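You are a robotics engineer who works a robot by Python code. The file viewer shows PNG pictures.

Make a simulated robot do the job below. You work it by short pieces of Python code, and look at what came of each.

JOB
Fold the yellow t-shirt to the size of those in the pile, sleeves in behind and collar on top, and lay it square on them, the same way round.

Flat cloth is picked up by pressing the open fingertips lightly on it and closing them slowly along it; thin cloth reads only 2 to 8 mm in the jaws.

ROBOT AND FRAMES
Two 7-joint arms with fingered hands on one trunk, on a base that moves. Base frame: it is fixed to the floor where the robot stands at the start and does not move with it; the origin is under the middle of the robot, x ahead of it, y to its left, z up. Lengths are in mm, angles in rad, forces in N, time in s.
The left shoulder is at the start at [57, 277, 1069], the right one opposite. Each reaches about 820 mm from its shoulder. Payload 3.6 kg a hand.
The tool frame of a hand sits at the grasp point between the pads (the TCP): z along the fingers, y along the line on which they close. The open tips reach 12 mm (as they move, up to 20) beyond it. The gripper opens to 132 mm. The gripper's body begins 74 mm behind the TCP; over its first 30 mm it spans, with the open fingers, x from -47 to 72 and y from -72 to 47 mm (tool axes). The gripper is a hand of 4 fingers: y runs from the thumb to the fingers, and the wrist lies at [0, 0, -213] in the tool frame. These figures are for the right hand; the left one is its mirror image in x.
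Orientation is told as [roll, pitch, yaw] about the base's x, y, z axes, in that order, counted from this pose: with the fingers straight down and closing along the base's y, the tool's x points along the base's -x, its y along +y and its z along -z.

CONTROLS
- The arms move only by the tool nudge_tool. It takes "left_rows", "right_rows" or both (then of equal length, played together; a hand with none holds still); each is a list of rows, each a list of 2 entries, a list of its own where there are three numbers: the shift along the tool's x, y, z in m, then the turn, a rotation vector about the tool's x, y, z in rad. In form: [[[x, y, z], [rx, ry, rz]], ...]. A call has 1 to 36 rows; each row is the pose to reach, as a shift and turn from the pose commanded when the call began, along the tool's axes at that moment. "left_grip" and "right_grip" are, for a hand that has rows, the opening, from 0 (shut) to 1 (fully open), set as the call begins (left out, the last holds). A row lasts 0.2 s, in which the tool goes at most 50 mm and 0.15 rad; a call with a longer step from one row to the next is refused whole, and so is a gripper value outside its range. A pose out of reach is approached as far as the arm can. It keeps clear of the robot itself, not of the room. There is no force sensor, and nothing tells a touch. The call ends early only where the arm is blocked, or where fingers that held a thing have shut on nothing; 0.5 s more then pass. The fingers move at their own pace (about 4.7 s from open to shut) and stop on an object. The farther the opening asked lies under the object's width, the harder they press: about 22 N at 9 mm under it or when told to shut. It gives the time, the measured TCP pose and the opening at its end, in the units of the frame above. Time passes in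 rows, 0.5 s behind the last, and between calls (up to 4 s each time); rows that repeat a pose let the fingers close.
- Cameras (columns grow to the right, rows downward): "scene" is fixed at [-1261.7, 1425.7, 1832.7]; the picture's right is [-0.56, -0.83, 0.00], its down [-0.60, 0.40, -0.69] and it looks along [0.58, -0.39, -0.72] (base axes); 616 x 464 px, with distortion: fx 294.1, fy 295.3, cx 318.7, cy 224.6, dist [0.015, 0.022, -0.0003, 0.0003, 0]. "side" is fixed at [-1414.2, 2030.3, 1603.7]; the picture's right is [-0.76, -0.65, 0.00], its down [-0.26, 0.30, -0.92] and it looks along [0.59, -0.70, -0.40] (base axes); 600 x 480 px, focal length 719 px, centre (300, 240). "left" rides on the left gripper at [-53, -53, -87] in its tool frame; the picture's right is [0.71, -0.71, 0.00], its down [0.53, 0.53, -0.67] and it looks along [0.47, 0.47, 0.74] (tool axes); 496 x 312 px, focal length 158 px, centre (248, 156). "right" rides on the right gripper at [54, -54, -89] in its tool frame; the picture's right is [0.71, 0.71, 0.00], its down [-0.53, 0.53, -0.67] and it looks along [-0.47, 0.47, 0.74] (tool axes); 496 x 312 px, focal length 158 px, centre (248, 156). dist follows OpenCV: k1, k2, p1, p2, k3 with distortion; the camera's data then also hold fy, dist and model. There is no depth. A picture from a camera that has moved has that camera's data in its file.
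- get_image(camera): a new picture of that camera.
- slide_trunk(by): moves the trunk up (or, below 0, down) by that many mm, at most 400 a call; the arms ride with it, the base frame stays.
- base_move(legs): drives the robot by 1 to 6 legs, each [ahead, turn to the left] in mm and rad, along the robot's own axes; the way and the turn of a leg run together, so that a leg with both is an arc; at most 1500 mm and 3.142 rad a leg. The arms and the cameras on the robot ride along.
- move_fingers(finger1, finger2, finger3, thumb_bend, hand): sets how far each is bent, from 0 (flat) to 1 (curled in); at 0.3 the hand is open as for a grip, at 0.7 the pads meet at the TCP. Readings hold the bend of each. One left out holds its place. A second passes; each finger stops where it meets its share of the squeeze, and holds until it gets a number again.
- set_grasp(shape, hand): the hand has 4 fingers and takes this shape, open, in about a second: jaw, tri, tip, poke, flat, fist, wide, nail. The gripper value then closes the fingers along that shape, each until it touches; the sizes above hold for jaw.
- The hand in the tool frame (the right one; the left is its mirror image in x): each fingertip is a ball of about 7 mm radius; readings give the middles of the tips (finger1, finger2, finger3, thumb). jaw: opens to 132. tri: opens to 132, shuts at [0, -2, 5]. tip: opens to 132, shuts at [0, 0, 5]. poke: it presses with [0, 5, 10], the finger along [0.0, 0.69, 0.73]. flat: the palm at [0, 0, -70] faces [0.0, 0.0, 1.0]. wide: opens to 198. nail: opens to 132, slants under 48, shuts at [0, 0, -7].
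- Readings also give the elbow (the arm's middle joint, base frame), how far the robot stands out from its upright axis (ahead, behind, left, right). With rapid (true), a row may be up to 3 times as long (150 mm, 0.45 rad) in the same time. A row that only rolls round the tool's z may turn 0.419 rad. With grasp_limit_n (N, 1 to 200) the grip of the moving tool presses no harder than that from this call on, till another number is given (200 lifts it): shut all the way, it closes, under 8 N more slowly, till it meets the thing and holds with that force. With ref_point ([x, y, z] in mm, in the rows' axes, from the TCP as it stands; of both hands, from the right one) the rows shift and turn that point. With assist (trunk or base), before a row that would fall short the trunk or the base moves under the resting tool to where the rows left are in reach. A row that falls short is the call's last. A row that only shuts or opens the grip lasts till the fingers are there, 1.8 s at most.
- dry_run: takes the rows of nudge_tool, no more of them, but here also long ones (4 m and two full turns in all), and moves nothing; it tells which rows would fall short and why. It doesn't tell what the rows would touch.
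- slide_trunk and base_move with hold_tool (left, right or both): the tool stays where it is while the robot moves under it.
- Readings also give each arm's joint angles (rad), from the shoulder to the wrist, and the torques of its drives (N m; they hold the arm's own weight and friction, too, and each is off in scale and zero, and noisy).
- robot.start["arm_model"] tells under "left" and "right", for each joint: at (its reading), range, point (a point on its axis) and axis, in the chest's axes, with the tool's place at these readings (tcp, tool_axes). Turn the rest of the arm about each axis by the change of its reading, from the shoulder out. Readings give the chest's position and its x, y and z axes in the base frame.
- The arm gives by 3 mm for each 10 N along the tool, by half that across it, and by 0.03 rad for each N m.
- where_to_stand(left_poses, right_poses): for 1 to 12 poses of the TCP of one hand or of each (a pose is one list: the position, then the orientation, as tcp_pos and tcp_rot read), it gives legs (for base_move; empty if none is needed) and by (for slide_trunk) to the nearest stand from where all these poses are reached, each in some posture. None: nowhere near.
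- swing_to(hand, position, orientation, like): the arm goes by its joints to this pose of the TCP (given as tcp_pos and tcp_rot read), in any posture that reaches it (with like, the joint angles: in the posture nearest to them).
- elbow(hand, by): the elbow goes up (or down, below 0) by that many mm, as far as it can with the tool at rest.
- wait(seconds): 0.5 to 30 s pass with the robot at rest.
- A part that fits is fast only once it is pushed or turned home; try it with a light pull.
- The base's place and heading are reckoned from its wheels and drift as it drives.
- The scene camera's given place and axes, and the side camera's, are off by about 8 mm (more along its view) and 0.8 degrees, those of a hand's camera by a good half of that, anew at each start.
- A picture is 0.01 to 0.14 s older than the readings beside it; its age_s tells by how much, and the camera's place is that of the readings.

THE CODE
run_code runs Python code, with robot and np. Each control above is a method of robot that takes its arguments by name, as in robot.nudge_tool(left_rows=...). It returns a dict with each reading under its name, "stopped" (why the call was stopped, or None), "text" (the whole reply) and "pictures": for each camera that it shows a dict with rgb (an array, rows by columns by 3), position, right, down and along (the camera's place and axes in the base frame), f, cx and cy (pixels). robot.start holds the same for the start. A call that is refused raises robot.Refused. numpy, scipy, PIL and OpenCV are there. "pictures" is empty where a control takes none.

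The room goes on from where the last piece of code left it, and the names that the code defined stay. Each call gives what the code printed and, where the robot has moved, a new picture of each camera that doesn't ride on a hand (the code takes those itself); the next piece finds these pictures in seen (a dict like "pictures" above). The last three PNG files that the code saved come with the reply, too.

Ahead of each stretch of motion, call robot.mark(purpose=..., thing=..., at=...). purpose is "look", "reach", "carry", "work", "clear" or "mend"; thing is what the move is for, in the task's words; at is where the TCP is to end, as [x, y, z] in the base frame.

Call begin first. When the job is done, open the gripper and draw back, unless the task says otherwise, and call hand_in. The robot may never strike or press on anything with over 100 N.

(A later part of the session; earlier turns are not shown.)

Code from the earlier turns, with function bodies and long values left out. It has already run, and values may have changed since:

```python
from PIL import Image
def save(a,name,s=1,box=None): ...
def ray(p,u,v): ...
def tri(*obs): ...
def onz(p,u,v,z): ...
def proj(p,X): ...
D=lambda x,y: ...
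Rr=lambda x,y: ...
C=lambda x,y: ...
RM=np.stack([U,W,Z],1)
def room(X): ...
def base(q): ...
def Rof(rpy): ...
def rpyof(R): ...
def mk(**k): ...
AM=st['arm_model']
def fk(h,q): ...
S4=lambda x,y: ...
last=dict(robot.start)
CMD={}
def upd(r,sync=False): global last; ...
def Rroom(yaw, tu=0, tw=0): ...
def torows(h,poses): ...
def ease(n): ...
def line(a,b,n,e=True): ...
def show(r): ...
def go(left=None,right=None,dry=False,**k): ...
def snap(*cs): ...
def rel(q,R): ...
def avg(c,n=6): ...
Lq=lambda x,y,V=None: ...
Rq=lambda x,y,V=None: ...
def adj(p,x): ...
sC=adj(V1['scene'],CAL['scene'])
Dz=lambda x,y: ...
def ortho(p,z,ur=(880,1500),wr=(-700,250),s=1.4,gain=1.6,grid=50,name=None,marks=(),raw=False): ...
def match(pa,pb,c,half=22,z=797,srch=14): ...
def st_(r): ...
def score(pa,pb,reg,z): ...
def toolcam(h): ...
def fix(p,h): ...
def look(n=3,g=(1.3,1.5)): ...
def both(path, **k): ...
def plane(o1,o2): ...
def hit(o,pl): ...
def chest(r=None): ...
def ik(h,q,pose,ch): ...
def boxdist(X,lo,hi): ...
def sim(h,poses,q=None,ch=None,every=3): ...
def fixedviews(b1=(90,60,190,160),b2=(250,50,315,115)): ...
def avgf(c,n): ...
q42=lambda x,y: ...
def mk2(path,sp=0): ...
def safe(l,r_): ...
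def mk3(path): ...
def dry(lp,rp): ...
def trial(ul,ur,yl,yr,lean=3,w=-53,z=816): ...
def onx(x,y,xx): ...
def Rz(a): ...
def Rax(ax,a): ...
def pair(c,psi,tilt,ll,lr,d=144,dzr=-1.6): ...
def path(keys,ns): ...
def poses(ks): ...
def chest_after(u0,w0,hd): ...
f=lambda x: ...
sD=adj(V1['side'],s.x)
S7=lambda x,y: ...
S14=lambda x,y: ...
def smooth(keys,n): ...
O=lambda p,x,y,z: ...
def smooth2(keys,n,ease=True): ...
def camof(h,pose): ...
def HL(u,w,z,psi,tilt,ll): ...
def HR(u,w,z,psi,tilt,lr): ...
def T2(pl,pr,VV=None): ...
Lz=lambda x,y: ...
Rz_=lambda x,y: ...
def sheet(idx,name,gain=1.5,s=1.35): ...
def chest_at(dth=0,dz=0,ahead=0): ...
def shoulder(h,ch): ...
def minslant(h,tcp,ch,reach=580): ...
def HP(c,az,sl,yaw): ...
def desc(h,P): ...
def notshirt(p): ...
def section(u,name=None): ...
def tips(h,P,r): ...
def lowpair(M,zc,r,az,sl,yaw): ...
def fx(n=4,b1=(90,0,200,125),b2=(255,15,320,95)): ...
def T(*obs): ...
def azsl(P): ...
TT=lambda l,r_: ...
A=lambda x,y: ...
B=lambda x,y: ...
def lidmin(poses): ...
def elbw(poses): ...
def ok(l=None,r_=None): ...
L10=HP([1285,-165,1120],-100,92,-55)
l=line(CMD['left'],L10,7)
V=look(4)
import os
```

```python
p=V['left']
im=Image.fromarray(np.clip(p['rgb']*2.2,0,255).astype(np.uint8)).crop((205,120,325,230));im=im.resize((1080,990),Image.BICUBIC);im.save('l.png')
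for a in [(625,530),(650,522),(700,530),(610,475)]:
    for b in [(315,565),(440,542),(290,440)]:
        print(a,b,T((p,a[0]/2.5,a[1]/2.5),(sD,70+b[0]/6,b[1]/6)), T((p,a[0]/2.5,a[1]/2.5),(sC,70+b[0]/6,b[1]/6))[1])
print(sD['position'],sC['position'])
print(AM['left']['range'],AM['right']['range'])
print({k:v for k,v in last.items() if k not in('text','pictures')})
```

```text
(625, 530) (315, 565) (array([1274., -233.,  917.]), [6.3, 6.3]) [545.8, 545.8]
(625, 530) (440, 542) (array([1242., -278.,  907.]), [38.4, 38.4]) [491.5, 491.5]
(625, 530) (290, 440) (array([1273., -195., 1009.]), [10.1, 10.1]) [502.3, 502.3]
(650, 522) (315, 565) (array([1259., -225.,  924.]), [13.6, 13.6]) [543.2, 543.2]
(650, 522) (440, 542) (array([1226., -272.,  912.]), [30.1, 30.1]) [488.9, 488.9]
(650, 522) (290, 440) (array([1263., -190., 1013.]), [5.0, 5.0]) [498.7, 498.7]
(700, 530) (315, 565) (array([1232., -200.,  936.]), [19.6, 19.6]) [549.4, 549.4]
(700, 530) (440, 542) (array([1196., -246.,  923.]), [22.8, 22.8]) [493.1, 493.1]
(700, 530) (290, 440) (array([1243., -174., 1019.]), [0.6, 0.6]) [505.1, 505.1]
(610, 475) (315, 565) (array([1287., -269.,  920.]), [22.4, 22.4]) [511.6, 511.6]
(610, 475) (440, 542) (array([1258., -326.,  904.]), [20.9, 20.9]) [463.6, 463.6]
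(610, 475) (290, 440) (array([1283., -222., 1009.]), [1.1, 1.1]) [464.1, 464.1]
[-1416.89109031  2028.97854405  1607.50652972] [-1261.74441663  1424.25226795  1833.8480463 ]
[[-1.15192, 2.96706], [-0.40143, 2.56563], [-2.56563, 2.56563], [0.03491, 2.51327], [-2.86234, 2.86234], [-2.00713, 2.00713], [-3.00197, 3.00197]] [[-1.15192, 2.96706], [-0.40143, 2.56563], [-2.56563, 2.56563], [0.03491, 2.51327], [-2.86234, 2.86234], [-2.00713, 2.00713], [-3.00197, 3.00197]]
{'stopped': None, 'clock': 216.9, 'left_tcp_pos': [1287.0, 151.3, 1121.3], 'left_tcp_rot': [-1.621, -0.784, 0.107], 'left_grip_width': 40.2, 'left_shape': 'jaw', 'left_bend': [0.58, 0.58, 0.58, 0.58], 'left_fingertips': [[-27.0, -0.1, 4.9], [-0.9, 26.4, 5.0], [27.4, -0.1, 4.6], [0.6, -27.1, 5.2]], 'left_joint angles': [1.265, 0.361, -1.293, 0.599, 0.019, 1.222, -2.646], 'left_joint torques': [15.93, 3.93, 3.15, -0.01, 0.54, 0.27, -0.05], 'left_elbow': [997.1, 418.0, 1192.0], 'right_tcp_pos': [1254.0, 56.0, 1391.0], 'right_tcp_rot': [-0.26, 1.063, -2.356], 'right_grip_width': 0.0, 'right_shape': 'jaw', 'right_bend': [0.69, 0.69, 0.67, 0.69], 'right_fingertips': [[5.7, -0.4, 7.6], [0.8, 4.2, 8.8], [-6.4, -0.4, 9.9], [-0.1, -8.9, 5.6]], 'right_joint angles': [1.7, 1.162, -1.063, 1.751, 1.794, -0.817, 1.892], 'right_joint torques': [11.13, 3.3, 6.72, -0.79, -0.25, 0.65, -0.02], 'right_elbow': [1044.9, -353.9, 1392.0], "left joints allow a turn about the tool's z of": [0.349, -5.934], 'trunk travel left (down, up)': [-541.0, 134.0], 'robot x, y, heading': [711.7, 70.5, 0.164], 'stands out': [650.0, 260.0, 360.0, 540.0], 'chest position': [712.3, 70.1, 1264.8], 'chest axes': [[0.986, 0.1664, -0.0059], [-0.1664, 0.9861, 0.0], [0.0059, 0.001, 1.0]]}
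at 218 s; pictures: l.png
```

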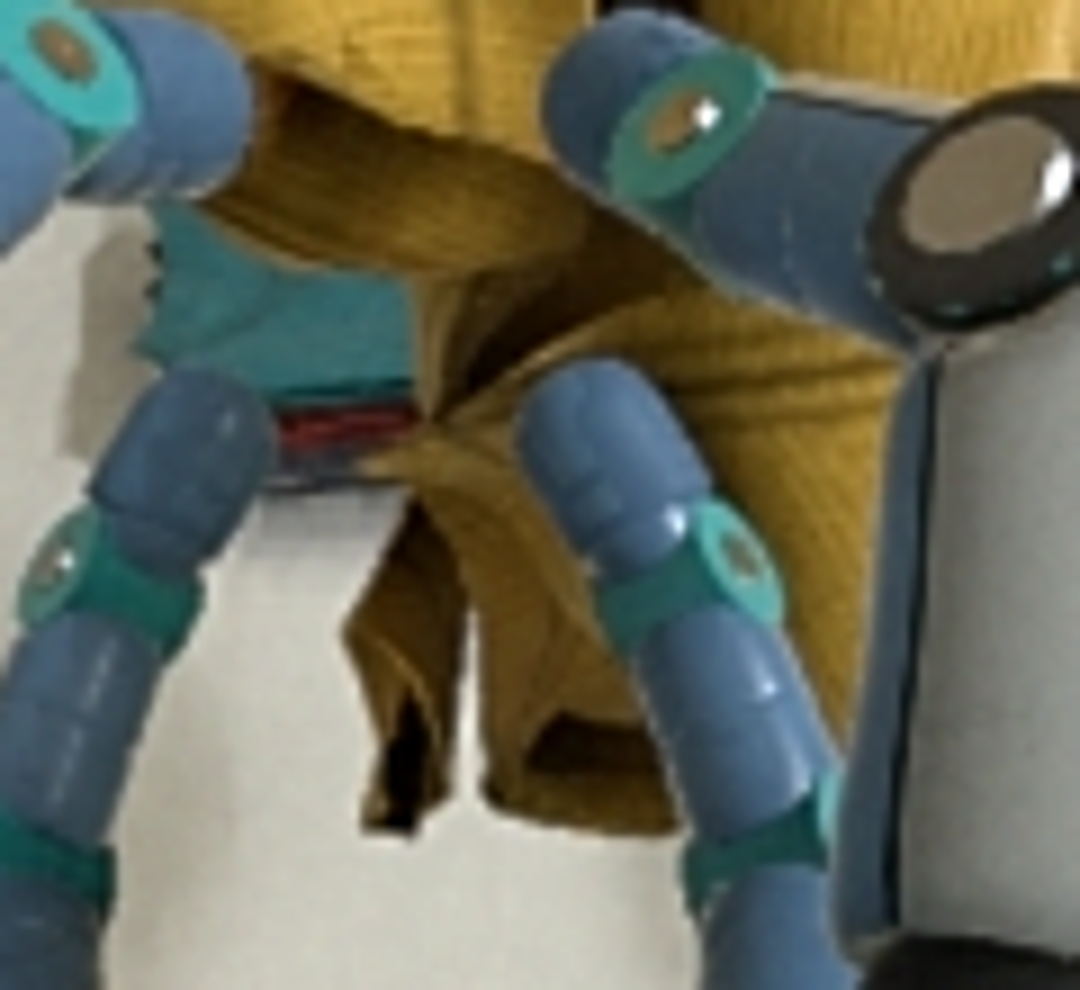

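```python
def HPs(ks): return [HP(k[:3],*k[3:]) for k in ks]
kl=smooth([[1285,-165,1120,-100,92,-55],[1255,-85,1050,-94,90,-49],[1212,-62,972,-90,86,-45]],12)
kr=smooth([[1230,-250,1390,48,62,-140],[1200,-205,1395,48,62,-140],[1165,-150,1400,48,62,-140]],12)
Lp,Rp=HPs(kl),HPs(kr)
print(ok(Lp,Rp));sim('left',Lp+line(Lp[-1],HP([1212,-150,965],-90,86,-45),3));sim('right',Rp)
```

```text
reach True lid 0 relbow -597
False
left 2 q [ 1.19  0.48 -1.29  0.77  0.02  1.14 -2.69] minmargin 0.31 j7 err 0.000 elbow [1063.  206. 1180.] wrist [1306.   75. 1093.] lid 105
left 5 q [ 1.04  0.64 -1.29  1.01  0.01  1.03 -2.78] minmargin 0.22 j7 err 0.000 elbow [1040.  267. 1158.] wrist [1270.  127. 1050.] lid 48
left 8 q [ 0.93  0.7  -1.29  1.14 -0.01  0.93 -2.87] minmargin 0.13 j7 err 0.000 elbow [1018.  295. 1136.] wrist [1230.  148. 1007.] lid 9
left 11 q [ 0.88  0.71 -1.3   1.18 -0.02  0.88 -2.91] minmargin 0.09 j7 err 0.000 elbow [1008.  302. 1125.] wrist [1212.  150.  987.] lid 0
left 14 q [ 0.93  0.5  -1.31  1.07 -0.02  0.77 -2.91] minmargin 0.09 j7 err 0.000 elbow [1023.  239. 1110.] wrist [1212.   62.  980.] lid 29
right 2 q [ 1.72  1.15 -1.08  1.79  1.76 -0.81  1.95] minmargin 0.73 j4 err 0.000 elbow [ 930. -594. 1396.] wrist [1095. -376. 1492.] lid 633
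right 5 q [ 1.78  1.12 -1.1   1.86  1.67 -0.8   2.12] minmargin 0.66 j4 err 0.000 elbow [ 934. -583. 1408.] wrist [1074. -345. 1495.] lid 609
right 8 q [ 1.85  1.07 -1.12  1.92  1.57 -0.81  2.3 ] minmargin 0.60 j4 err 0.000 elbow [ 942. -565. 1423.] wrist [1050. -308. 1498.] lid 581
right 11 q [ 1.88  1.04 -1.13  1.94  1.53 -0.83  2.38] minmargin 0.58 j4 err 0.000 elbow [ 946. -555. 1430.] wrist [1039. -290. 1500.] lid 568
at 218 s; pictures: scene, side
```

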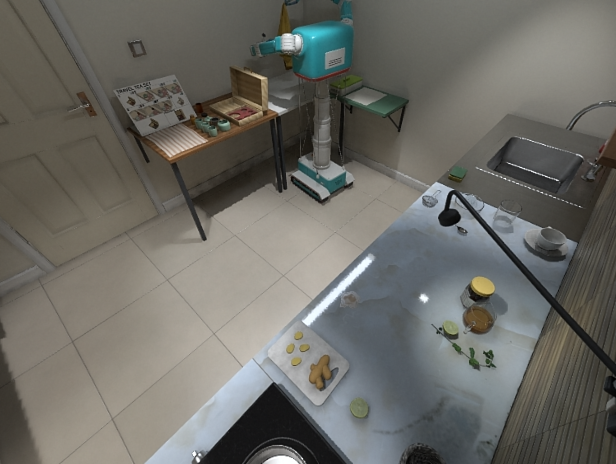

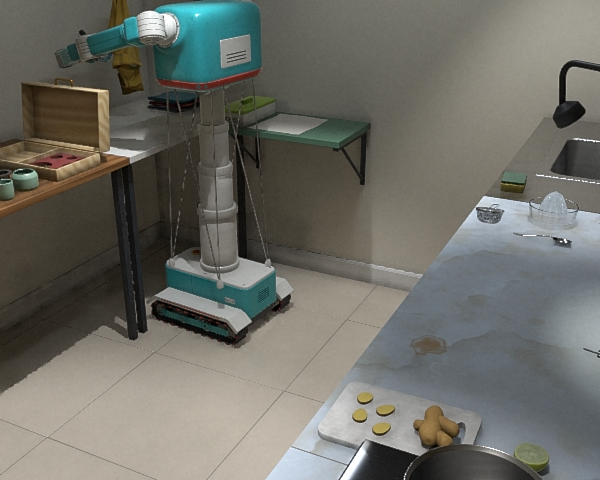

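```python
kl=smooth([[1285,-165,1120,-100,92,-55],[1265,-118,1108,-95,84,-50],[1240,-125,1085,-90,74,-45]],12)
kr=smooth([[1230,-250,1390,48,62,-140],[1215,-240,1445,48,74,-140],[1190,-225,1505,48,88,-140]],12)
Lp,Rp=HPs(kl),HPs(kr)
print(ok(Lp,Rp));sim('left',Lp+line(Lp[-1],HP([1236,-225,1070],-90,74,-45),3));sim('right',Rp)
for x in (280,300,320,340):
    c,d=ray(sC,x,0);c=room(c);d=RM.T@d;print(x,(c+d*(1475-c[0])/d[0]).round())
```

```text
reach True lid 110 relbow -611
True
left 2 q [ 1.24  0.48 -1.31  0.8   0.    1.11 -2.64] minmargin 0.36 j7 err 0.000 elbow [1068.  202. 1195.] wrist [1310.   64. 1118.] lid 121
left 5 q [ 1.22  0.67 -1.35  1.1  -0.03  0.91 -2.61] minmargin 0.39 j7 err 0.000 elbow [1060.  259. 1209.] wrist [1283.   93. 1130.] lid 110
left 8 q [ 1.25  0.76 -1.42  1.31 -0.08  0.7  -2.55] minmargin 0.45 j7 err 0.000 elbow [1056.  281. 1226.] wrist [1254.   89. 1140.] lid 118
left 11 q [ 1.28  0.78 -1.47  1.38 -0.1   0.6  -2.51] minmargin 0.49 j7 err 0.000 elbow [1056.  284. 1235.] wrist [1240.   80. 1144.] lid 126
left 14 q [ 1.32  0.51 -1.48  1.21 -0.1   0.5  -2.49] minmargin 0.51 j7 err 0.000 elbow [1073.  202. 1218.] wrist [1236.  -20. 1129.] lid 144
right 2 q [ 1.69  1.18 -1.05  1.77  1.78 -0.76  1.91] minmargin 0.74 j4 err 0.000 elbow [ 925. -601. 1392.] wrist [1096. -391. 1495.] lid 649
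right 5 q [ 1.7   1.21 -1.01  1.83  1.71 -0.65  2.  ] minmargin 0.69 j4 err 0.000 elbow [ 917. -607. 1395.] wrist [1078. -392. 1504.] lid 662
right 8 q [ 1.72  1.24 -1.    1.89  1.56 -0.51  2.19] minmargin 0.62 j4 err 0.000 elbow [ 909. -611. 1400.] wrist [1057. -387. 1510.] lid 672
right 11 q [ 1.72  1.24 -0.98  1.92  1.43 -0.46  2.32] minmargin 0.59 j4 err 0.000 elbow [ 907. -611. 1402.] wrist [1048. -383. 1512.] lid 677
280 [1475. -413. 1358.]
300 [1475. -653. 1333.]
320 [1475. -921. 1305.]
340 [ 1475. -1223.  1272.]
at 218 s; pictures: scene, side
```

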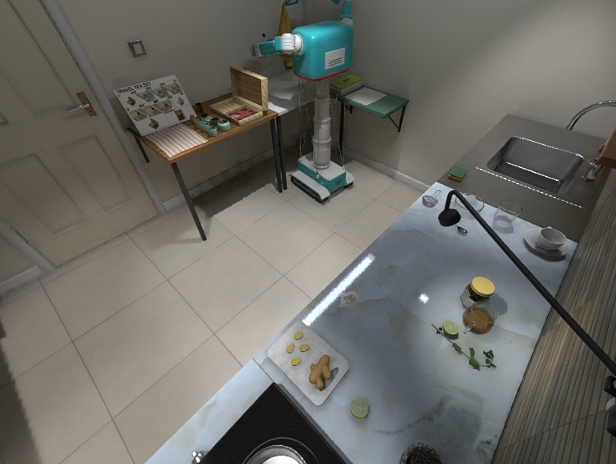

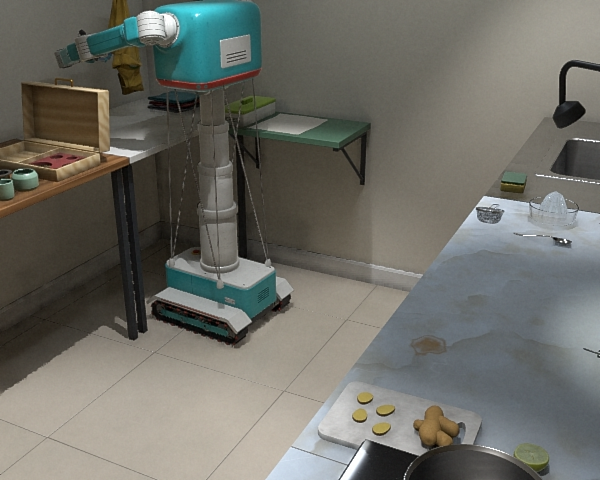

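```python
kl=smooth([[1285,-165,1120,-100,92,-55],[1266,-116,1110,-95,84,-50],[1242,-120,1085,-90,74,-45]],11)
kr=smooth([[1230,-250,1390,48,62,-140],[1215,-236,1445,48,74,-140],[1192,-215,1505,48,88,-140]],11)
Lp,Rp=HPs(kl),HPs(kr)
if ok(Lp,Rp):
    robot.mark(purpose='reach',thing='yellow t-shirt sleeve',at=[float(x) for x in base(np.array([1240,-215,1075.]))])
    go(Lp,Rp,left_grip=0.5)
    V1=look(3,(1.7,1.4));fx(4,(70,0,230,150),(250,0,330,100))
```

```text
reach True lid 112 relbow -606
t 220.5 stopped None
left [1242.1 -119.5 1086.2] cmd [1242. -120. 1085.] rot [-68.  -42.9 -15.4] w 65.5 elbow [1054.6  287.7 1234.1] q [ 1.26  0.79 -1.44  1.38 -0.13  0.61 -2.49]
right [1193.  -214.3 1505.7] cmd [1192. -215. 1505.] rot [-75.9  81.9 151.9] w 0.0 elbow [ 914.7 -603.8 1404.1] q [ 1.74  1.21 -0.98  1.91  1.39 -0.48  2.36]
at 222 s; pictures: scene, side, l.png, r.png, f.png
```

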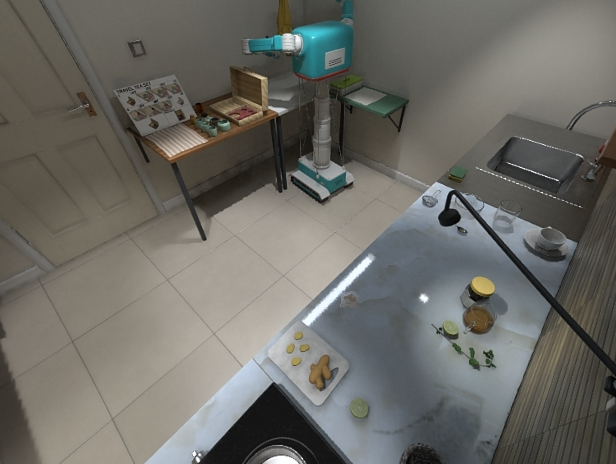

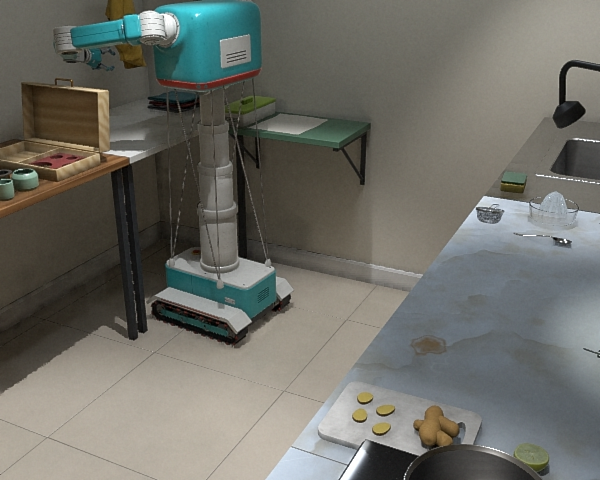

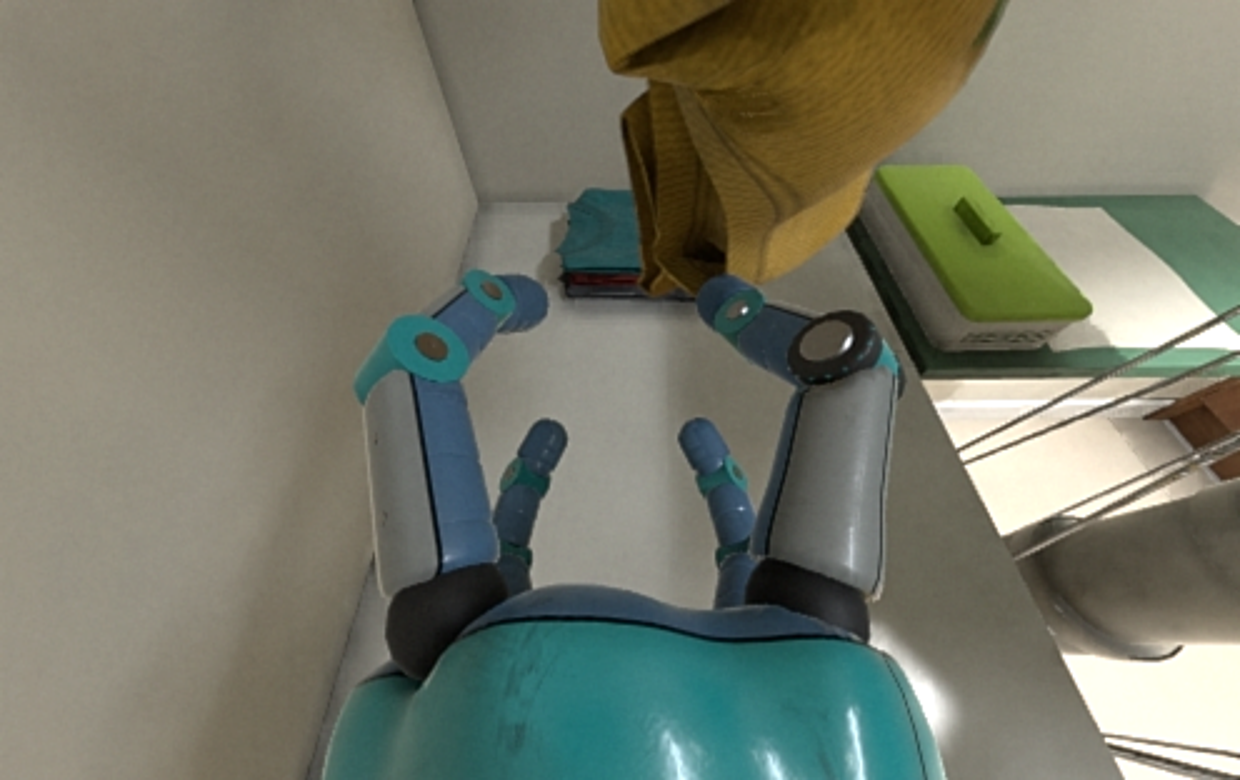

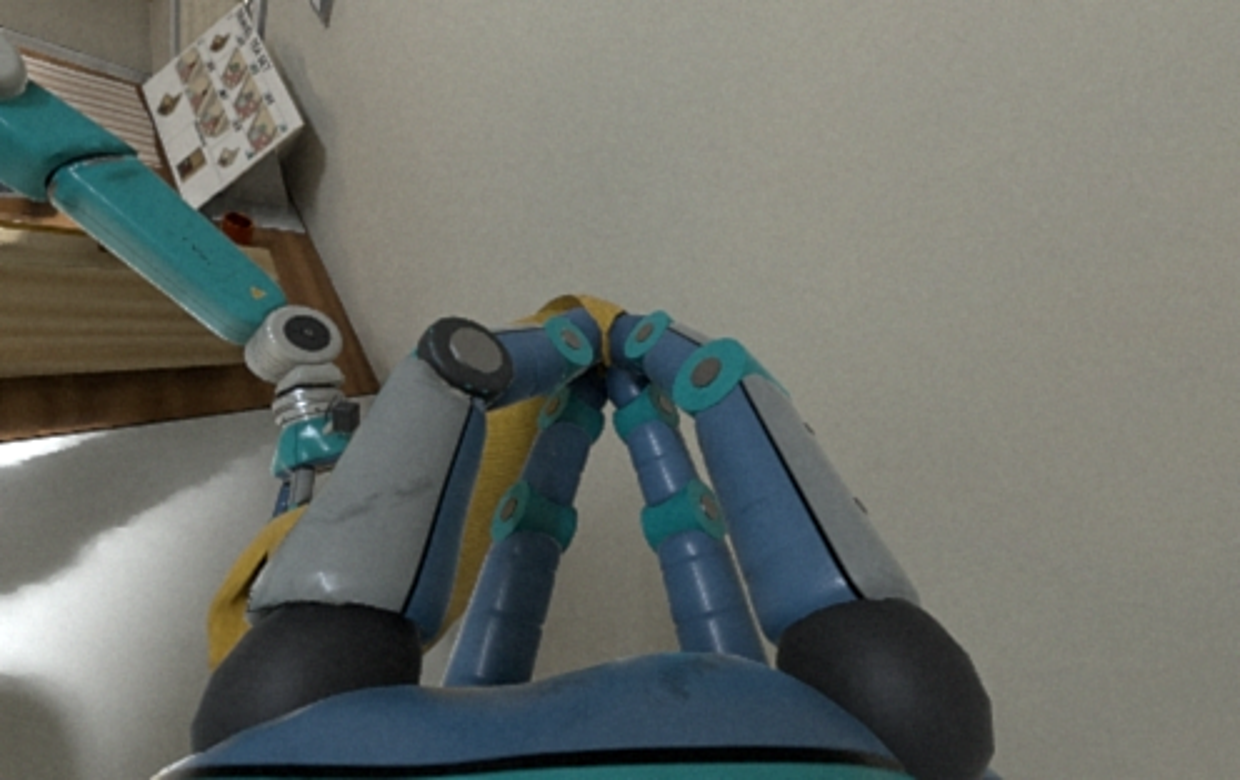

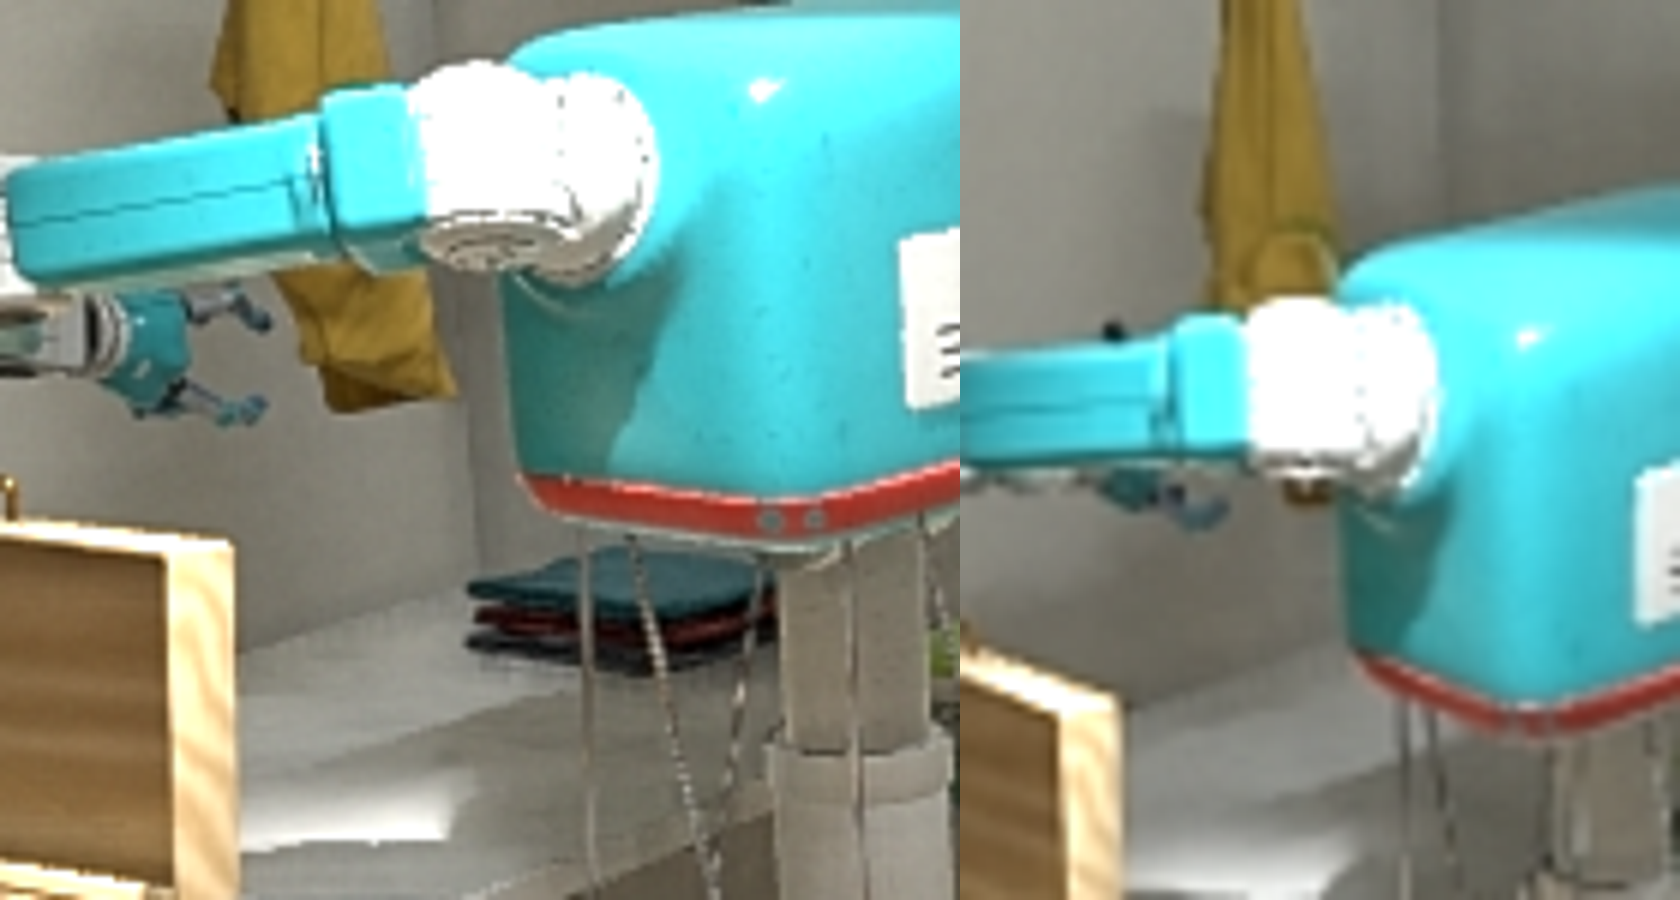

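```python
show(last)
p=V1['left']
im=Image.fromarray(np.clip(p['rgb']*2.4,0,255).astype(np.uint8)).crop((230,0,360,130));im=im.resize((1040,1040),Image.BICUBIC);im.save('l.png')
for a in [(650,293),(690,292),(622,120),(650,85),(760,280),(612,68)]:
    for b in [(335,412),(455,395),(303,360),(275,275)]:
        print(a,b,T((p,a[0]/2.5,a[1]/2.5),(sD,70+b[0]/6,b[1]/6)))
```

```text
t 220.5 stopped None
left [1242.1 -119.5 1086.2] cmd [1242. -120. 1085.] rot [-68.  -42.9 -15.4] w 65.5 elbow [1054.6  287.7 1234.1] q [ 1.26  0.79 -1.44  1.38 -0.13  0.61 -2.49]
right [1193.  -214.3 1505.7] cmd [1192. -215. 1505.] rot [-75.9  81.9 151.9] w 0.0 elbow [ 914.7 -603.8 1404.1] q [ 1.74  1.21 -0.98  1.91  1.39 -0.48  2.36]
(650, 293) (335, 412) (array([1228., -212., 1037.]), [2.9, 2.9])
(650, 293) (455, 395) (array([1204., -277., 1017.]), [33.4, 33.4])
(650, 293) (303, 360) (array([1229., -178., 1076.]), [2.0, 2.0])
(650, 293) (275, 275) (array([1227., -137., 1132.]), [15.9, 15.9])
(690, 292) (335, 412) (array([1212., -198., 1045.]), [8.2, 8.2])
(690, 292) (455, 395) (array([1184., -262., 1024.]), [26.3, 26.3])
(690, 292) (303, 360) (array([1217., -168., 1082.]), [2.1, 2.1])
(690, 292) (275, 275) (array([1220., -132., 1134.]), [13.5, 13.5])
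(622, 120) (335, 412) (array([1250., -260., 1062.]), [38.5, 38.5])
(622, 120) (455, 395) (array([1244., -379., 1034.]), [15.2, 15.2])
(622, 120) (303, 360) (array([1247., -219., 1094.]), [25.4, 25.4])
(622, 120) (275, 275) (array([1242., -175., 1138.]), [1.5, 1.5])
(650, 85) (335, 412) (array([1236., -242., 1074.]), [46.1, 46.1])
(650, 85) (455, 395) (array([1226., -361., 1050.]), [26.9, 26.9])
(650, 85) (303, 360) (array([1237., -206., 1103.]), [31.5, 31.5])
(650, 85) (275, 275) (array([1236., -170., 1144.]), [5.8, 5.8])
(760, 280) (335, 412) (array([1189., -179., 1058.]), [17.6, 17.6])
(760, 280) (455, 395) (array([1154., -242., 1038.]), [13.4, 13.4])
(760, 280) (303, 360) (array([1199., -154., 1091.]), [9.4, 9.4])
(760, 280) (275, 275) (array([1209., -126., 1139.]), [8.8, 8.8])
(612, 68) (335, 412) (array([1252., -260., 1072.]), [47.8, 47.8])
(612, 68) (455, 395) (array([1252., -393., 1046.]), [29.5, 29.5])
(612, 68) (303, 360) (array([1250., -220., 1102.]), [32.8, 32.8])
(612, 68) (275, 275) (array([1245., -181., 1142.]), [6.6, 6.6])
at 222 s; pictures: l.png
```

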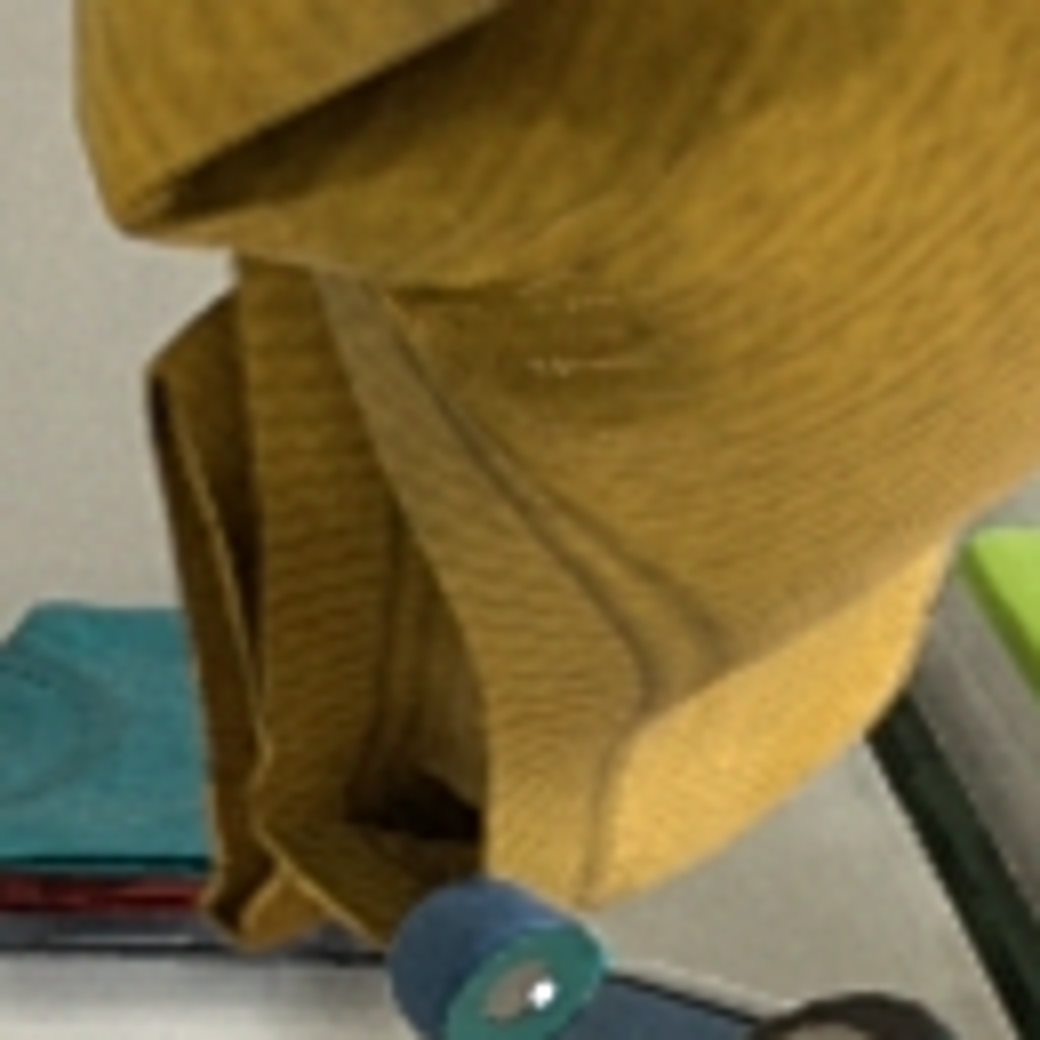

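```python
kl=smooth([[1242,-120,1085,-90,74,-45],[1226,-145,1086,-92,80,-47],[1220,-186,1088,-94,84,-49]],7)
Lp=HPs(kl)
if ok(Lp,None):
    robot.mark(purpose='reach',thing='yellow t-shirt collar',at=[float(x) for x in Lp[-1][0]])
    go(Lp,None,left_grip=0.4)
    V2=look(3,(2.0,1.4));fx(4,(70,0,230,150),(250,0,330,100));save(np.clip(V2['left']['rgb']*2.0,0,255).astype(np.uint8),'l.png',2.5)
```

```text
reach True lid 101 relbow 0
t 223.8 stopped None
left [1220.  -185.9 1089.1] cmd [1220. -186. 1088.] rot [-81.2 -44.8  -9.9] w 53.0 elbow [1058.9  244.6 1189.9] q [ 1.18  0.61 -1.34  1.29 -0.06  0.64 -2.62]
right [1192.7 -214.2 1505.3] cmd [1192. -215. 1505.] rot [-75.7  81.9 152.2] w 0.0 elbow [ 915. -603. 1403.] q [ 1.74  1.21 -0.98  1.9   1.4  -0.48  2.35]
at 225 s; pictures: scene, side, r.png, f.png, l.png
```

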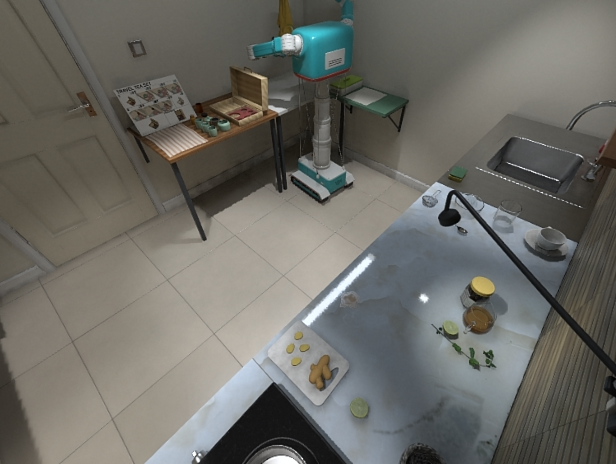

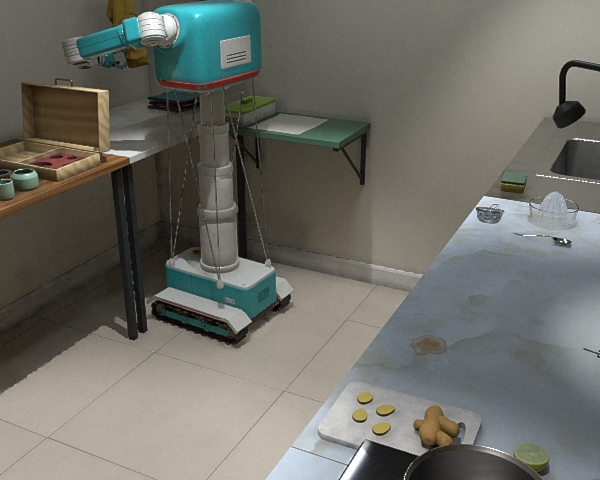

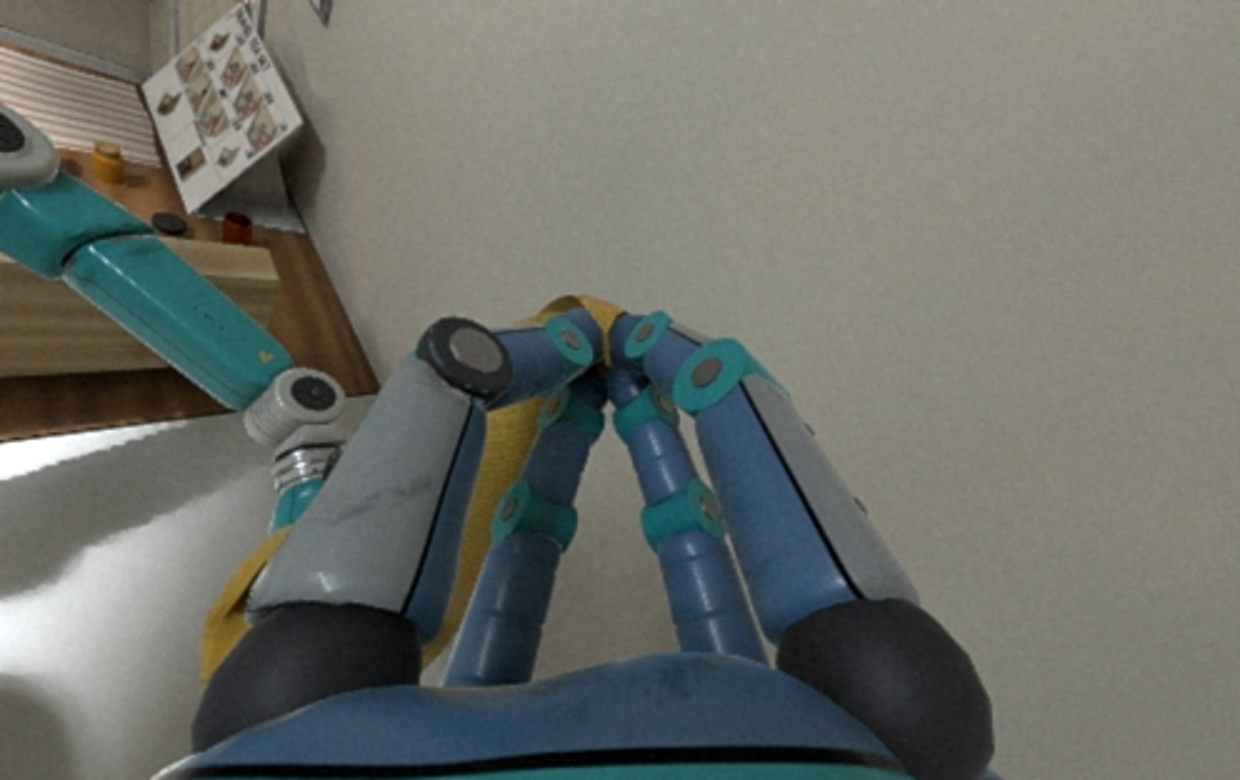

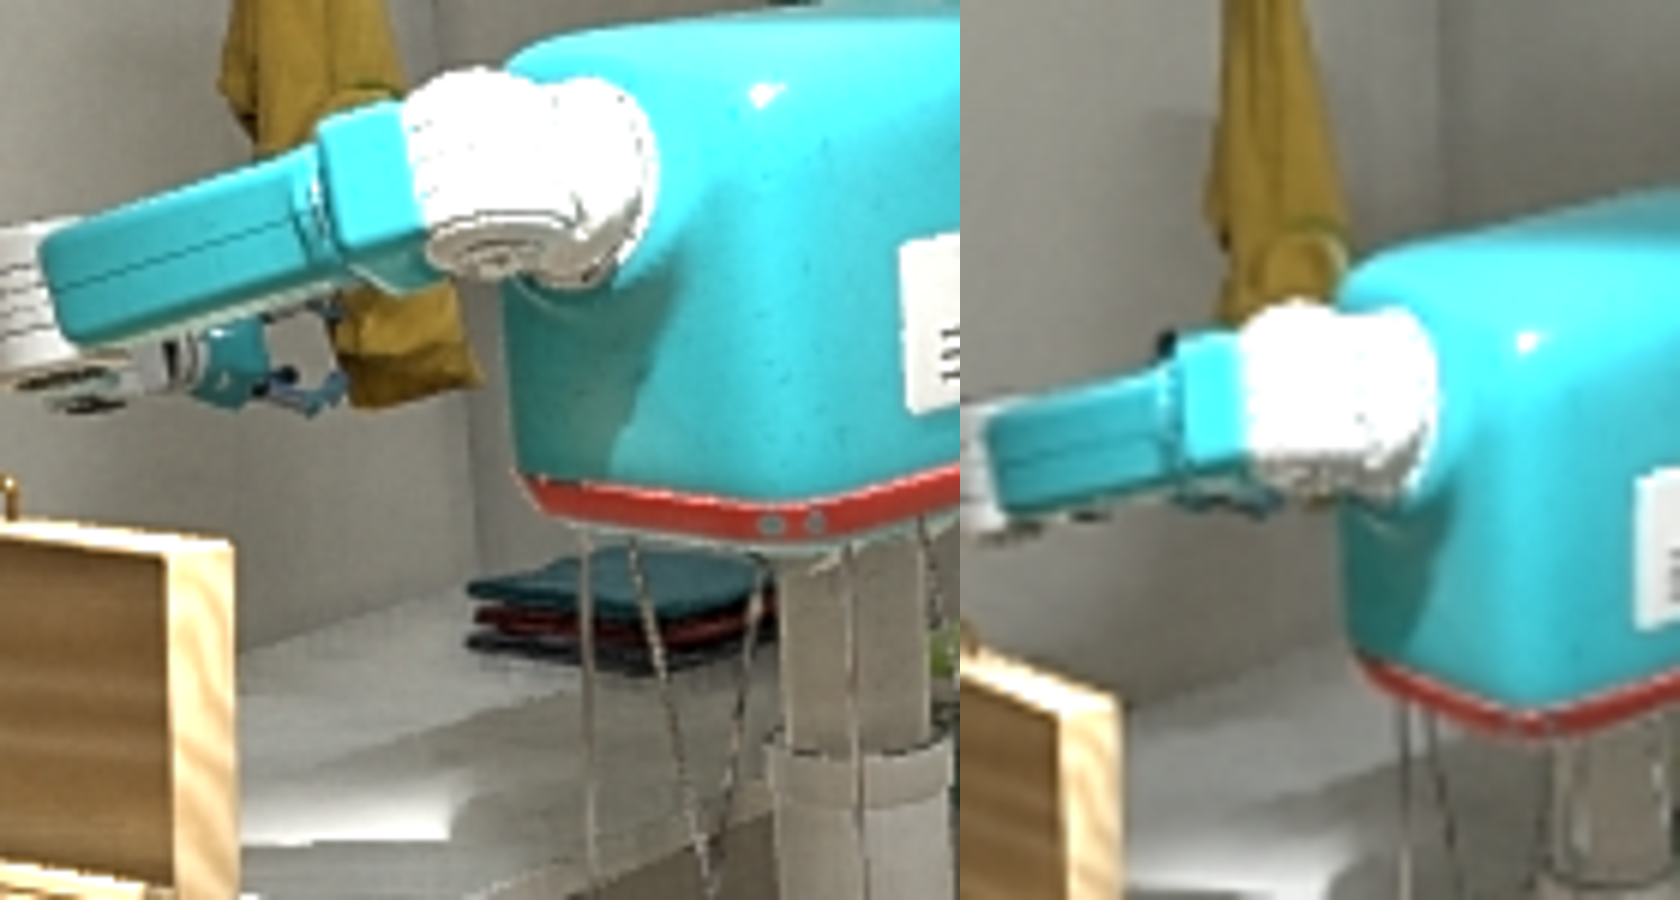

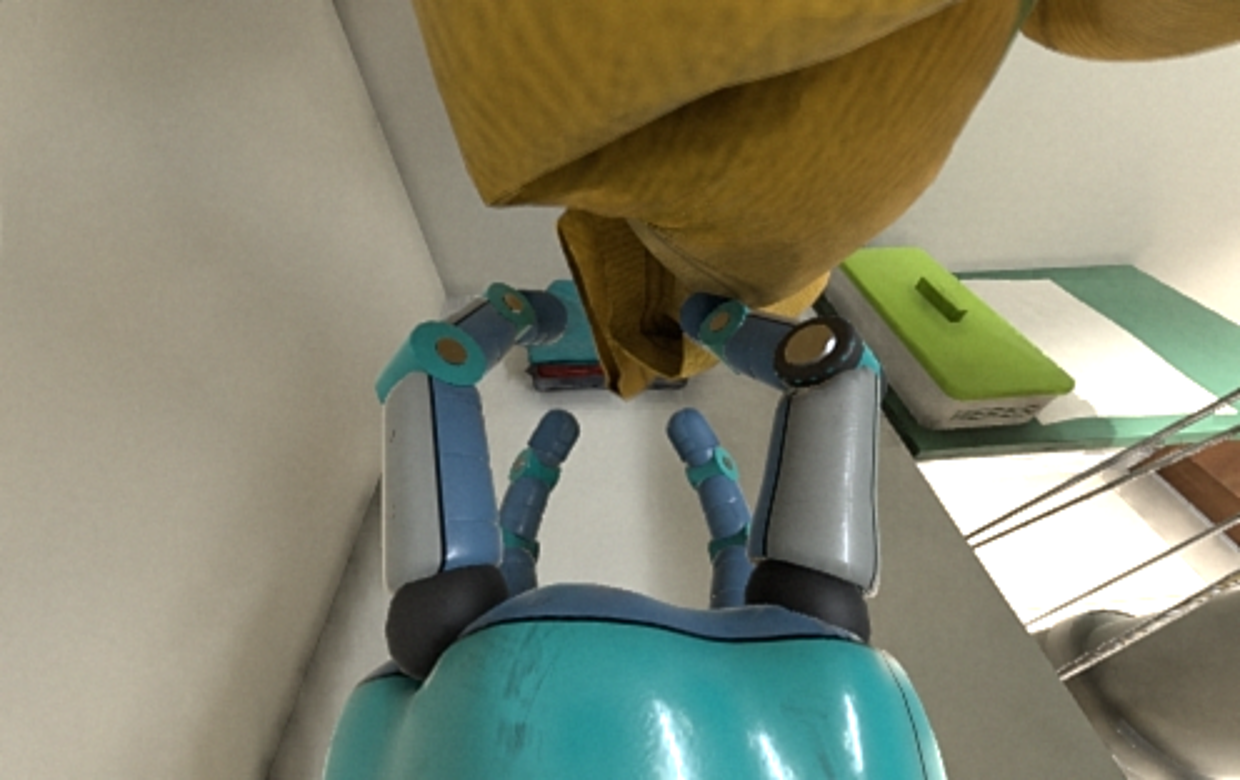

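```python
p=V2['left']
im=Image.fromarray(np.clip(p['rgb']*2.8,0,255).astype(np.uint8)).crop((185,60,345,190));im=im.resize((1120,910),Image.BICUBIC);im.save('l.png')
for a,b in [((628,397),(356,408)),((615,375),(335,355)),((620,375),(335,355)),((830,275),(481,386))]:
    print(a,b,T((p,a[0]/2.5,a[1]/2.5),(sD,70+b[0]/6,b[1]/6)))
def rayw(p,x,y,ws):
    c,d=ray(p,x/2.5,y/2.5);c=room(c);d=RM.T@d
    return [(c+d*(w-c[1])/d[1]).round().tolist() for w in ws]
for n,a in dict(bulge=(490,205),cufftop=(560,222),necktop=(630,222),bot=(628,397),neckbot=(680,375)).items():print(n,rayw(p,*a,(-170,-190,-210,-230,-250)))
for n,a in dict(bulge=(612,68),cufftop=(622,120),necktop=(678,88),bot=(650,293),neckbot=(727,275)).items():print('V1',n,rayw(V1['left'],*a,(-150,-170,-190,-210,-230)))
print(tips('left',CMD['left'],33.5));print(room(p['position']))
```

```text
(628, 397) (356, 408) (array([1217., -224., 1039.]), [4.1, 4.1])
(615, 375) (335, 355) (array([1222., -207., 1078.]), [0.2, 0.2])
(620, 375) (335, 355) (array([1220., -206., 1078.]), [0.7, 0.7])
(830, 275) (481, 386) (array([1122., -256., 1068.]), [13.9, 13.9])
bulge [[1242.0, -170.0, 1156.0], [1247.0, -190.0, 1147.0], [1252.0, -210.0, 1139.0], [1257.0, -230.0, 1131.0], [1262.0, -250.0, 1122.0]]
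cufftop [[1231.0, -170.0, 1153.0], [1233.0, -190.0, 1143.0], [1235.0, -210.0, 1134.0], [1237.0, -230.0, 1125.0], [1239.0, -250.0, 1115.0]]
necktop [[1220.0, -170.0, 1152.0], [1218.0, -190.0, 1143.0], [1216.0, -210.0, 1133.0], [1215.0, -230.0, 1124.0], [1213.0, -250.0, 1114.0]]
bot [[1220.0, -170.0, 1108.0], [1218.0, -190.0, 1085.0], [1216.0, -210.0, 1061.0], [1214.0, -230.0, 1038.0], [1213.0, -250.0, 1015.0]]
neckbot [[1208.0, -170.0, 1115.0], [1202.0, -190.0, 1094.0], [1196.0, -210.0, 1073.0], [1191.0, -230.0, 1052.0], [1185.0, -250.0, 1030.0]]
V1 bulge [[1244.0, -150.0, 1160.0], [1244.0, -170.0, 1153.0], [1244.0, -190.0, 1146.0], [1245.0, -210.0, 1139.0], [1245.0, -230.0, 1133.0]]
V1 cufftop [[1242.0, -150.0, 1151.0], [1242.0, -170.0, 1142.0], [1241.0, -190.0, 1133.0], [1241.0, -210.0, 1124.0], [1241.0, -230.0, 1116.0]]
V1 necktop [[1231.0, -150.0, 1156.0], [1228.0, -170.0, 1149.0], [1225.0, -190.0, 1141.0], [1223.0, -210.0, 1134.0], [1220.0, -230.0, 1126.0]]
V1 bot [[1233.0, -150.0, 1101.0], [1231.0, -170.0, 1081.0], [1229.0, -190.0, 1062.0], [1227.0, -210.0, 1042.0], [1225.0, -230.0, 1023.0]]
V1 neckbot [[1210.0, -150.0, 1108.0], [1203.0, -170.0, 1090.0], [1196.0, -190.0, 1072.0], [1189.0, -210.0, 1054.0], [1182.0, -230.0, 1036.0]]
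[[1243. -195. 1111.]
 [1244. -190. 1064.]
 [1196. -187. 1064.]
 [1196. -192. 1111.]]
[1225.7 -106.4 1182.4]
at 225 s; pictures: l.png
```

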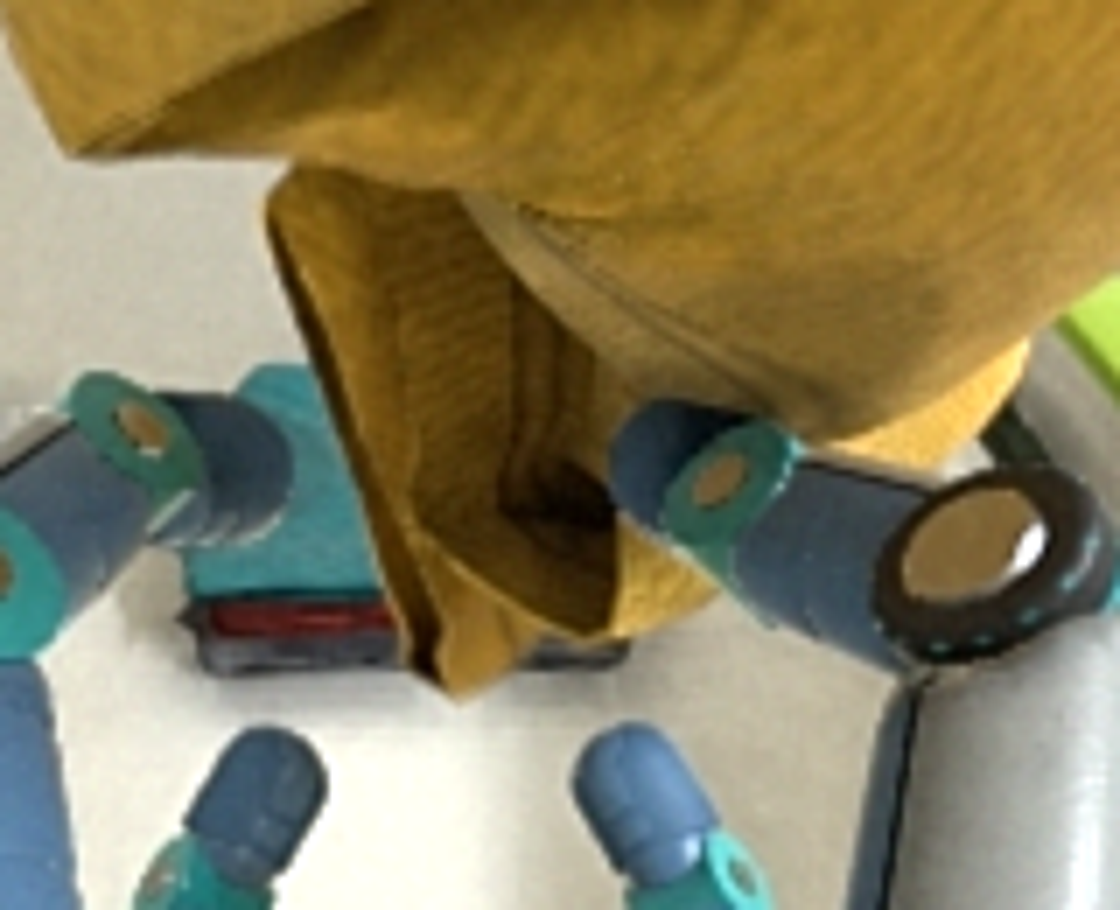

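```python
kl=smooth([[1220,-186,1088,-94,84,-49],[1217,-190,1070,-97,81,-52],[1214,-198,1056,-100,78,-55]],7)
Lp=HPs(kl);print(tips('left',Lp[-1],54.5))
if ok(Lp,None):
    go(Lp,None,left_grip=0.72)
    V3=look(3,(2.0,1.4));fx(4,(70,0,230,150),(250,0,330,100));save(np.clip(V3['left']['rgb']*2.0,0,255).astype(np.uint8),'l.png',2.5)
```

```text
[[1250. -217. 1093.]
 [1252. -202. 1017.]
 [1177. -188. 1017.]
 [1174. -204. 1093.]]
reach True lid 103 relbow 0
t 226.5 stopped None
left [1214.2 -197.8 1056.8] cmd [1214. -198. 1056.] rot [-73.6 -43.7 -21.4] w 91.7 elbow [1066.7  212.7 1193.1] q [ 1.24  0.52 -1.42  1.13 -0.12  0.78 -2.59]
right [1192.7 -214.1 1505.3] cmd [1192. -215. 1505.] rot [-75.7  81.9 152.2] w 0.0 elbow [ 915. -603. 1403.] q [ 1.74  1.21 -0.98  1.9   1.4  -0.48  2.35]
at 227 s; pictures: scene, side, r.png, f.png, l.png
```

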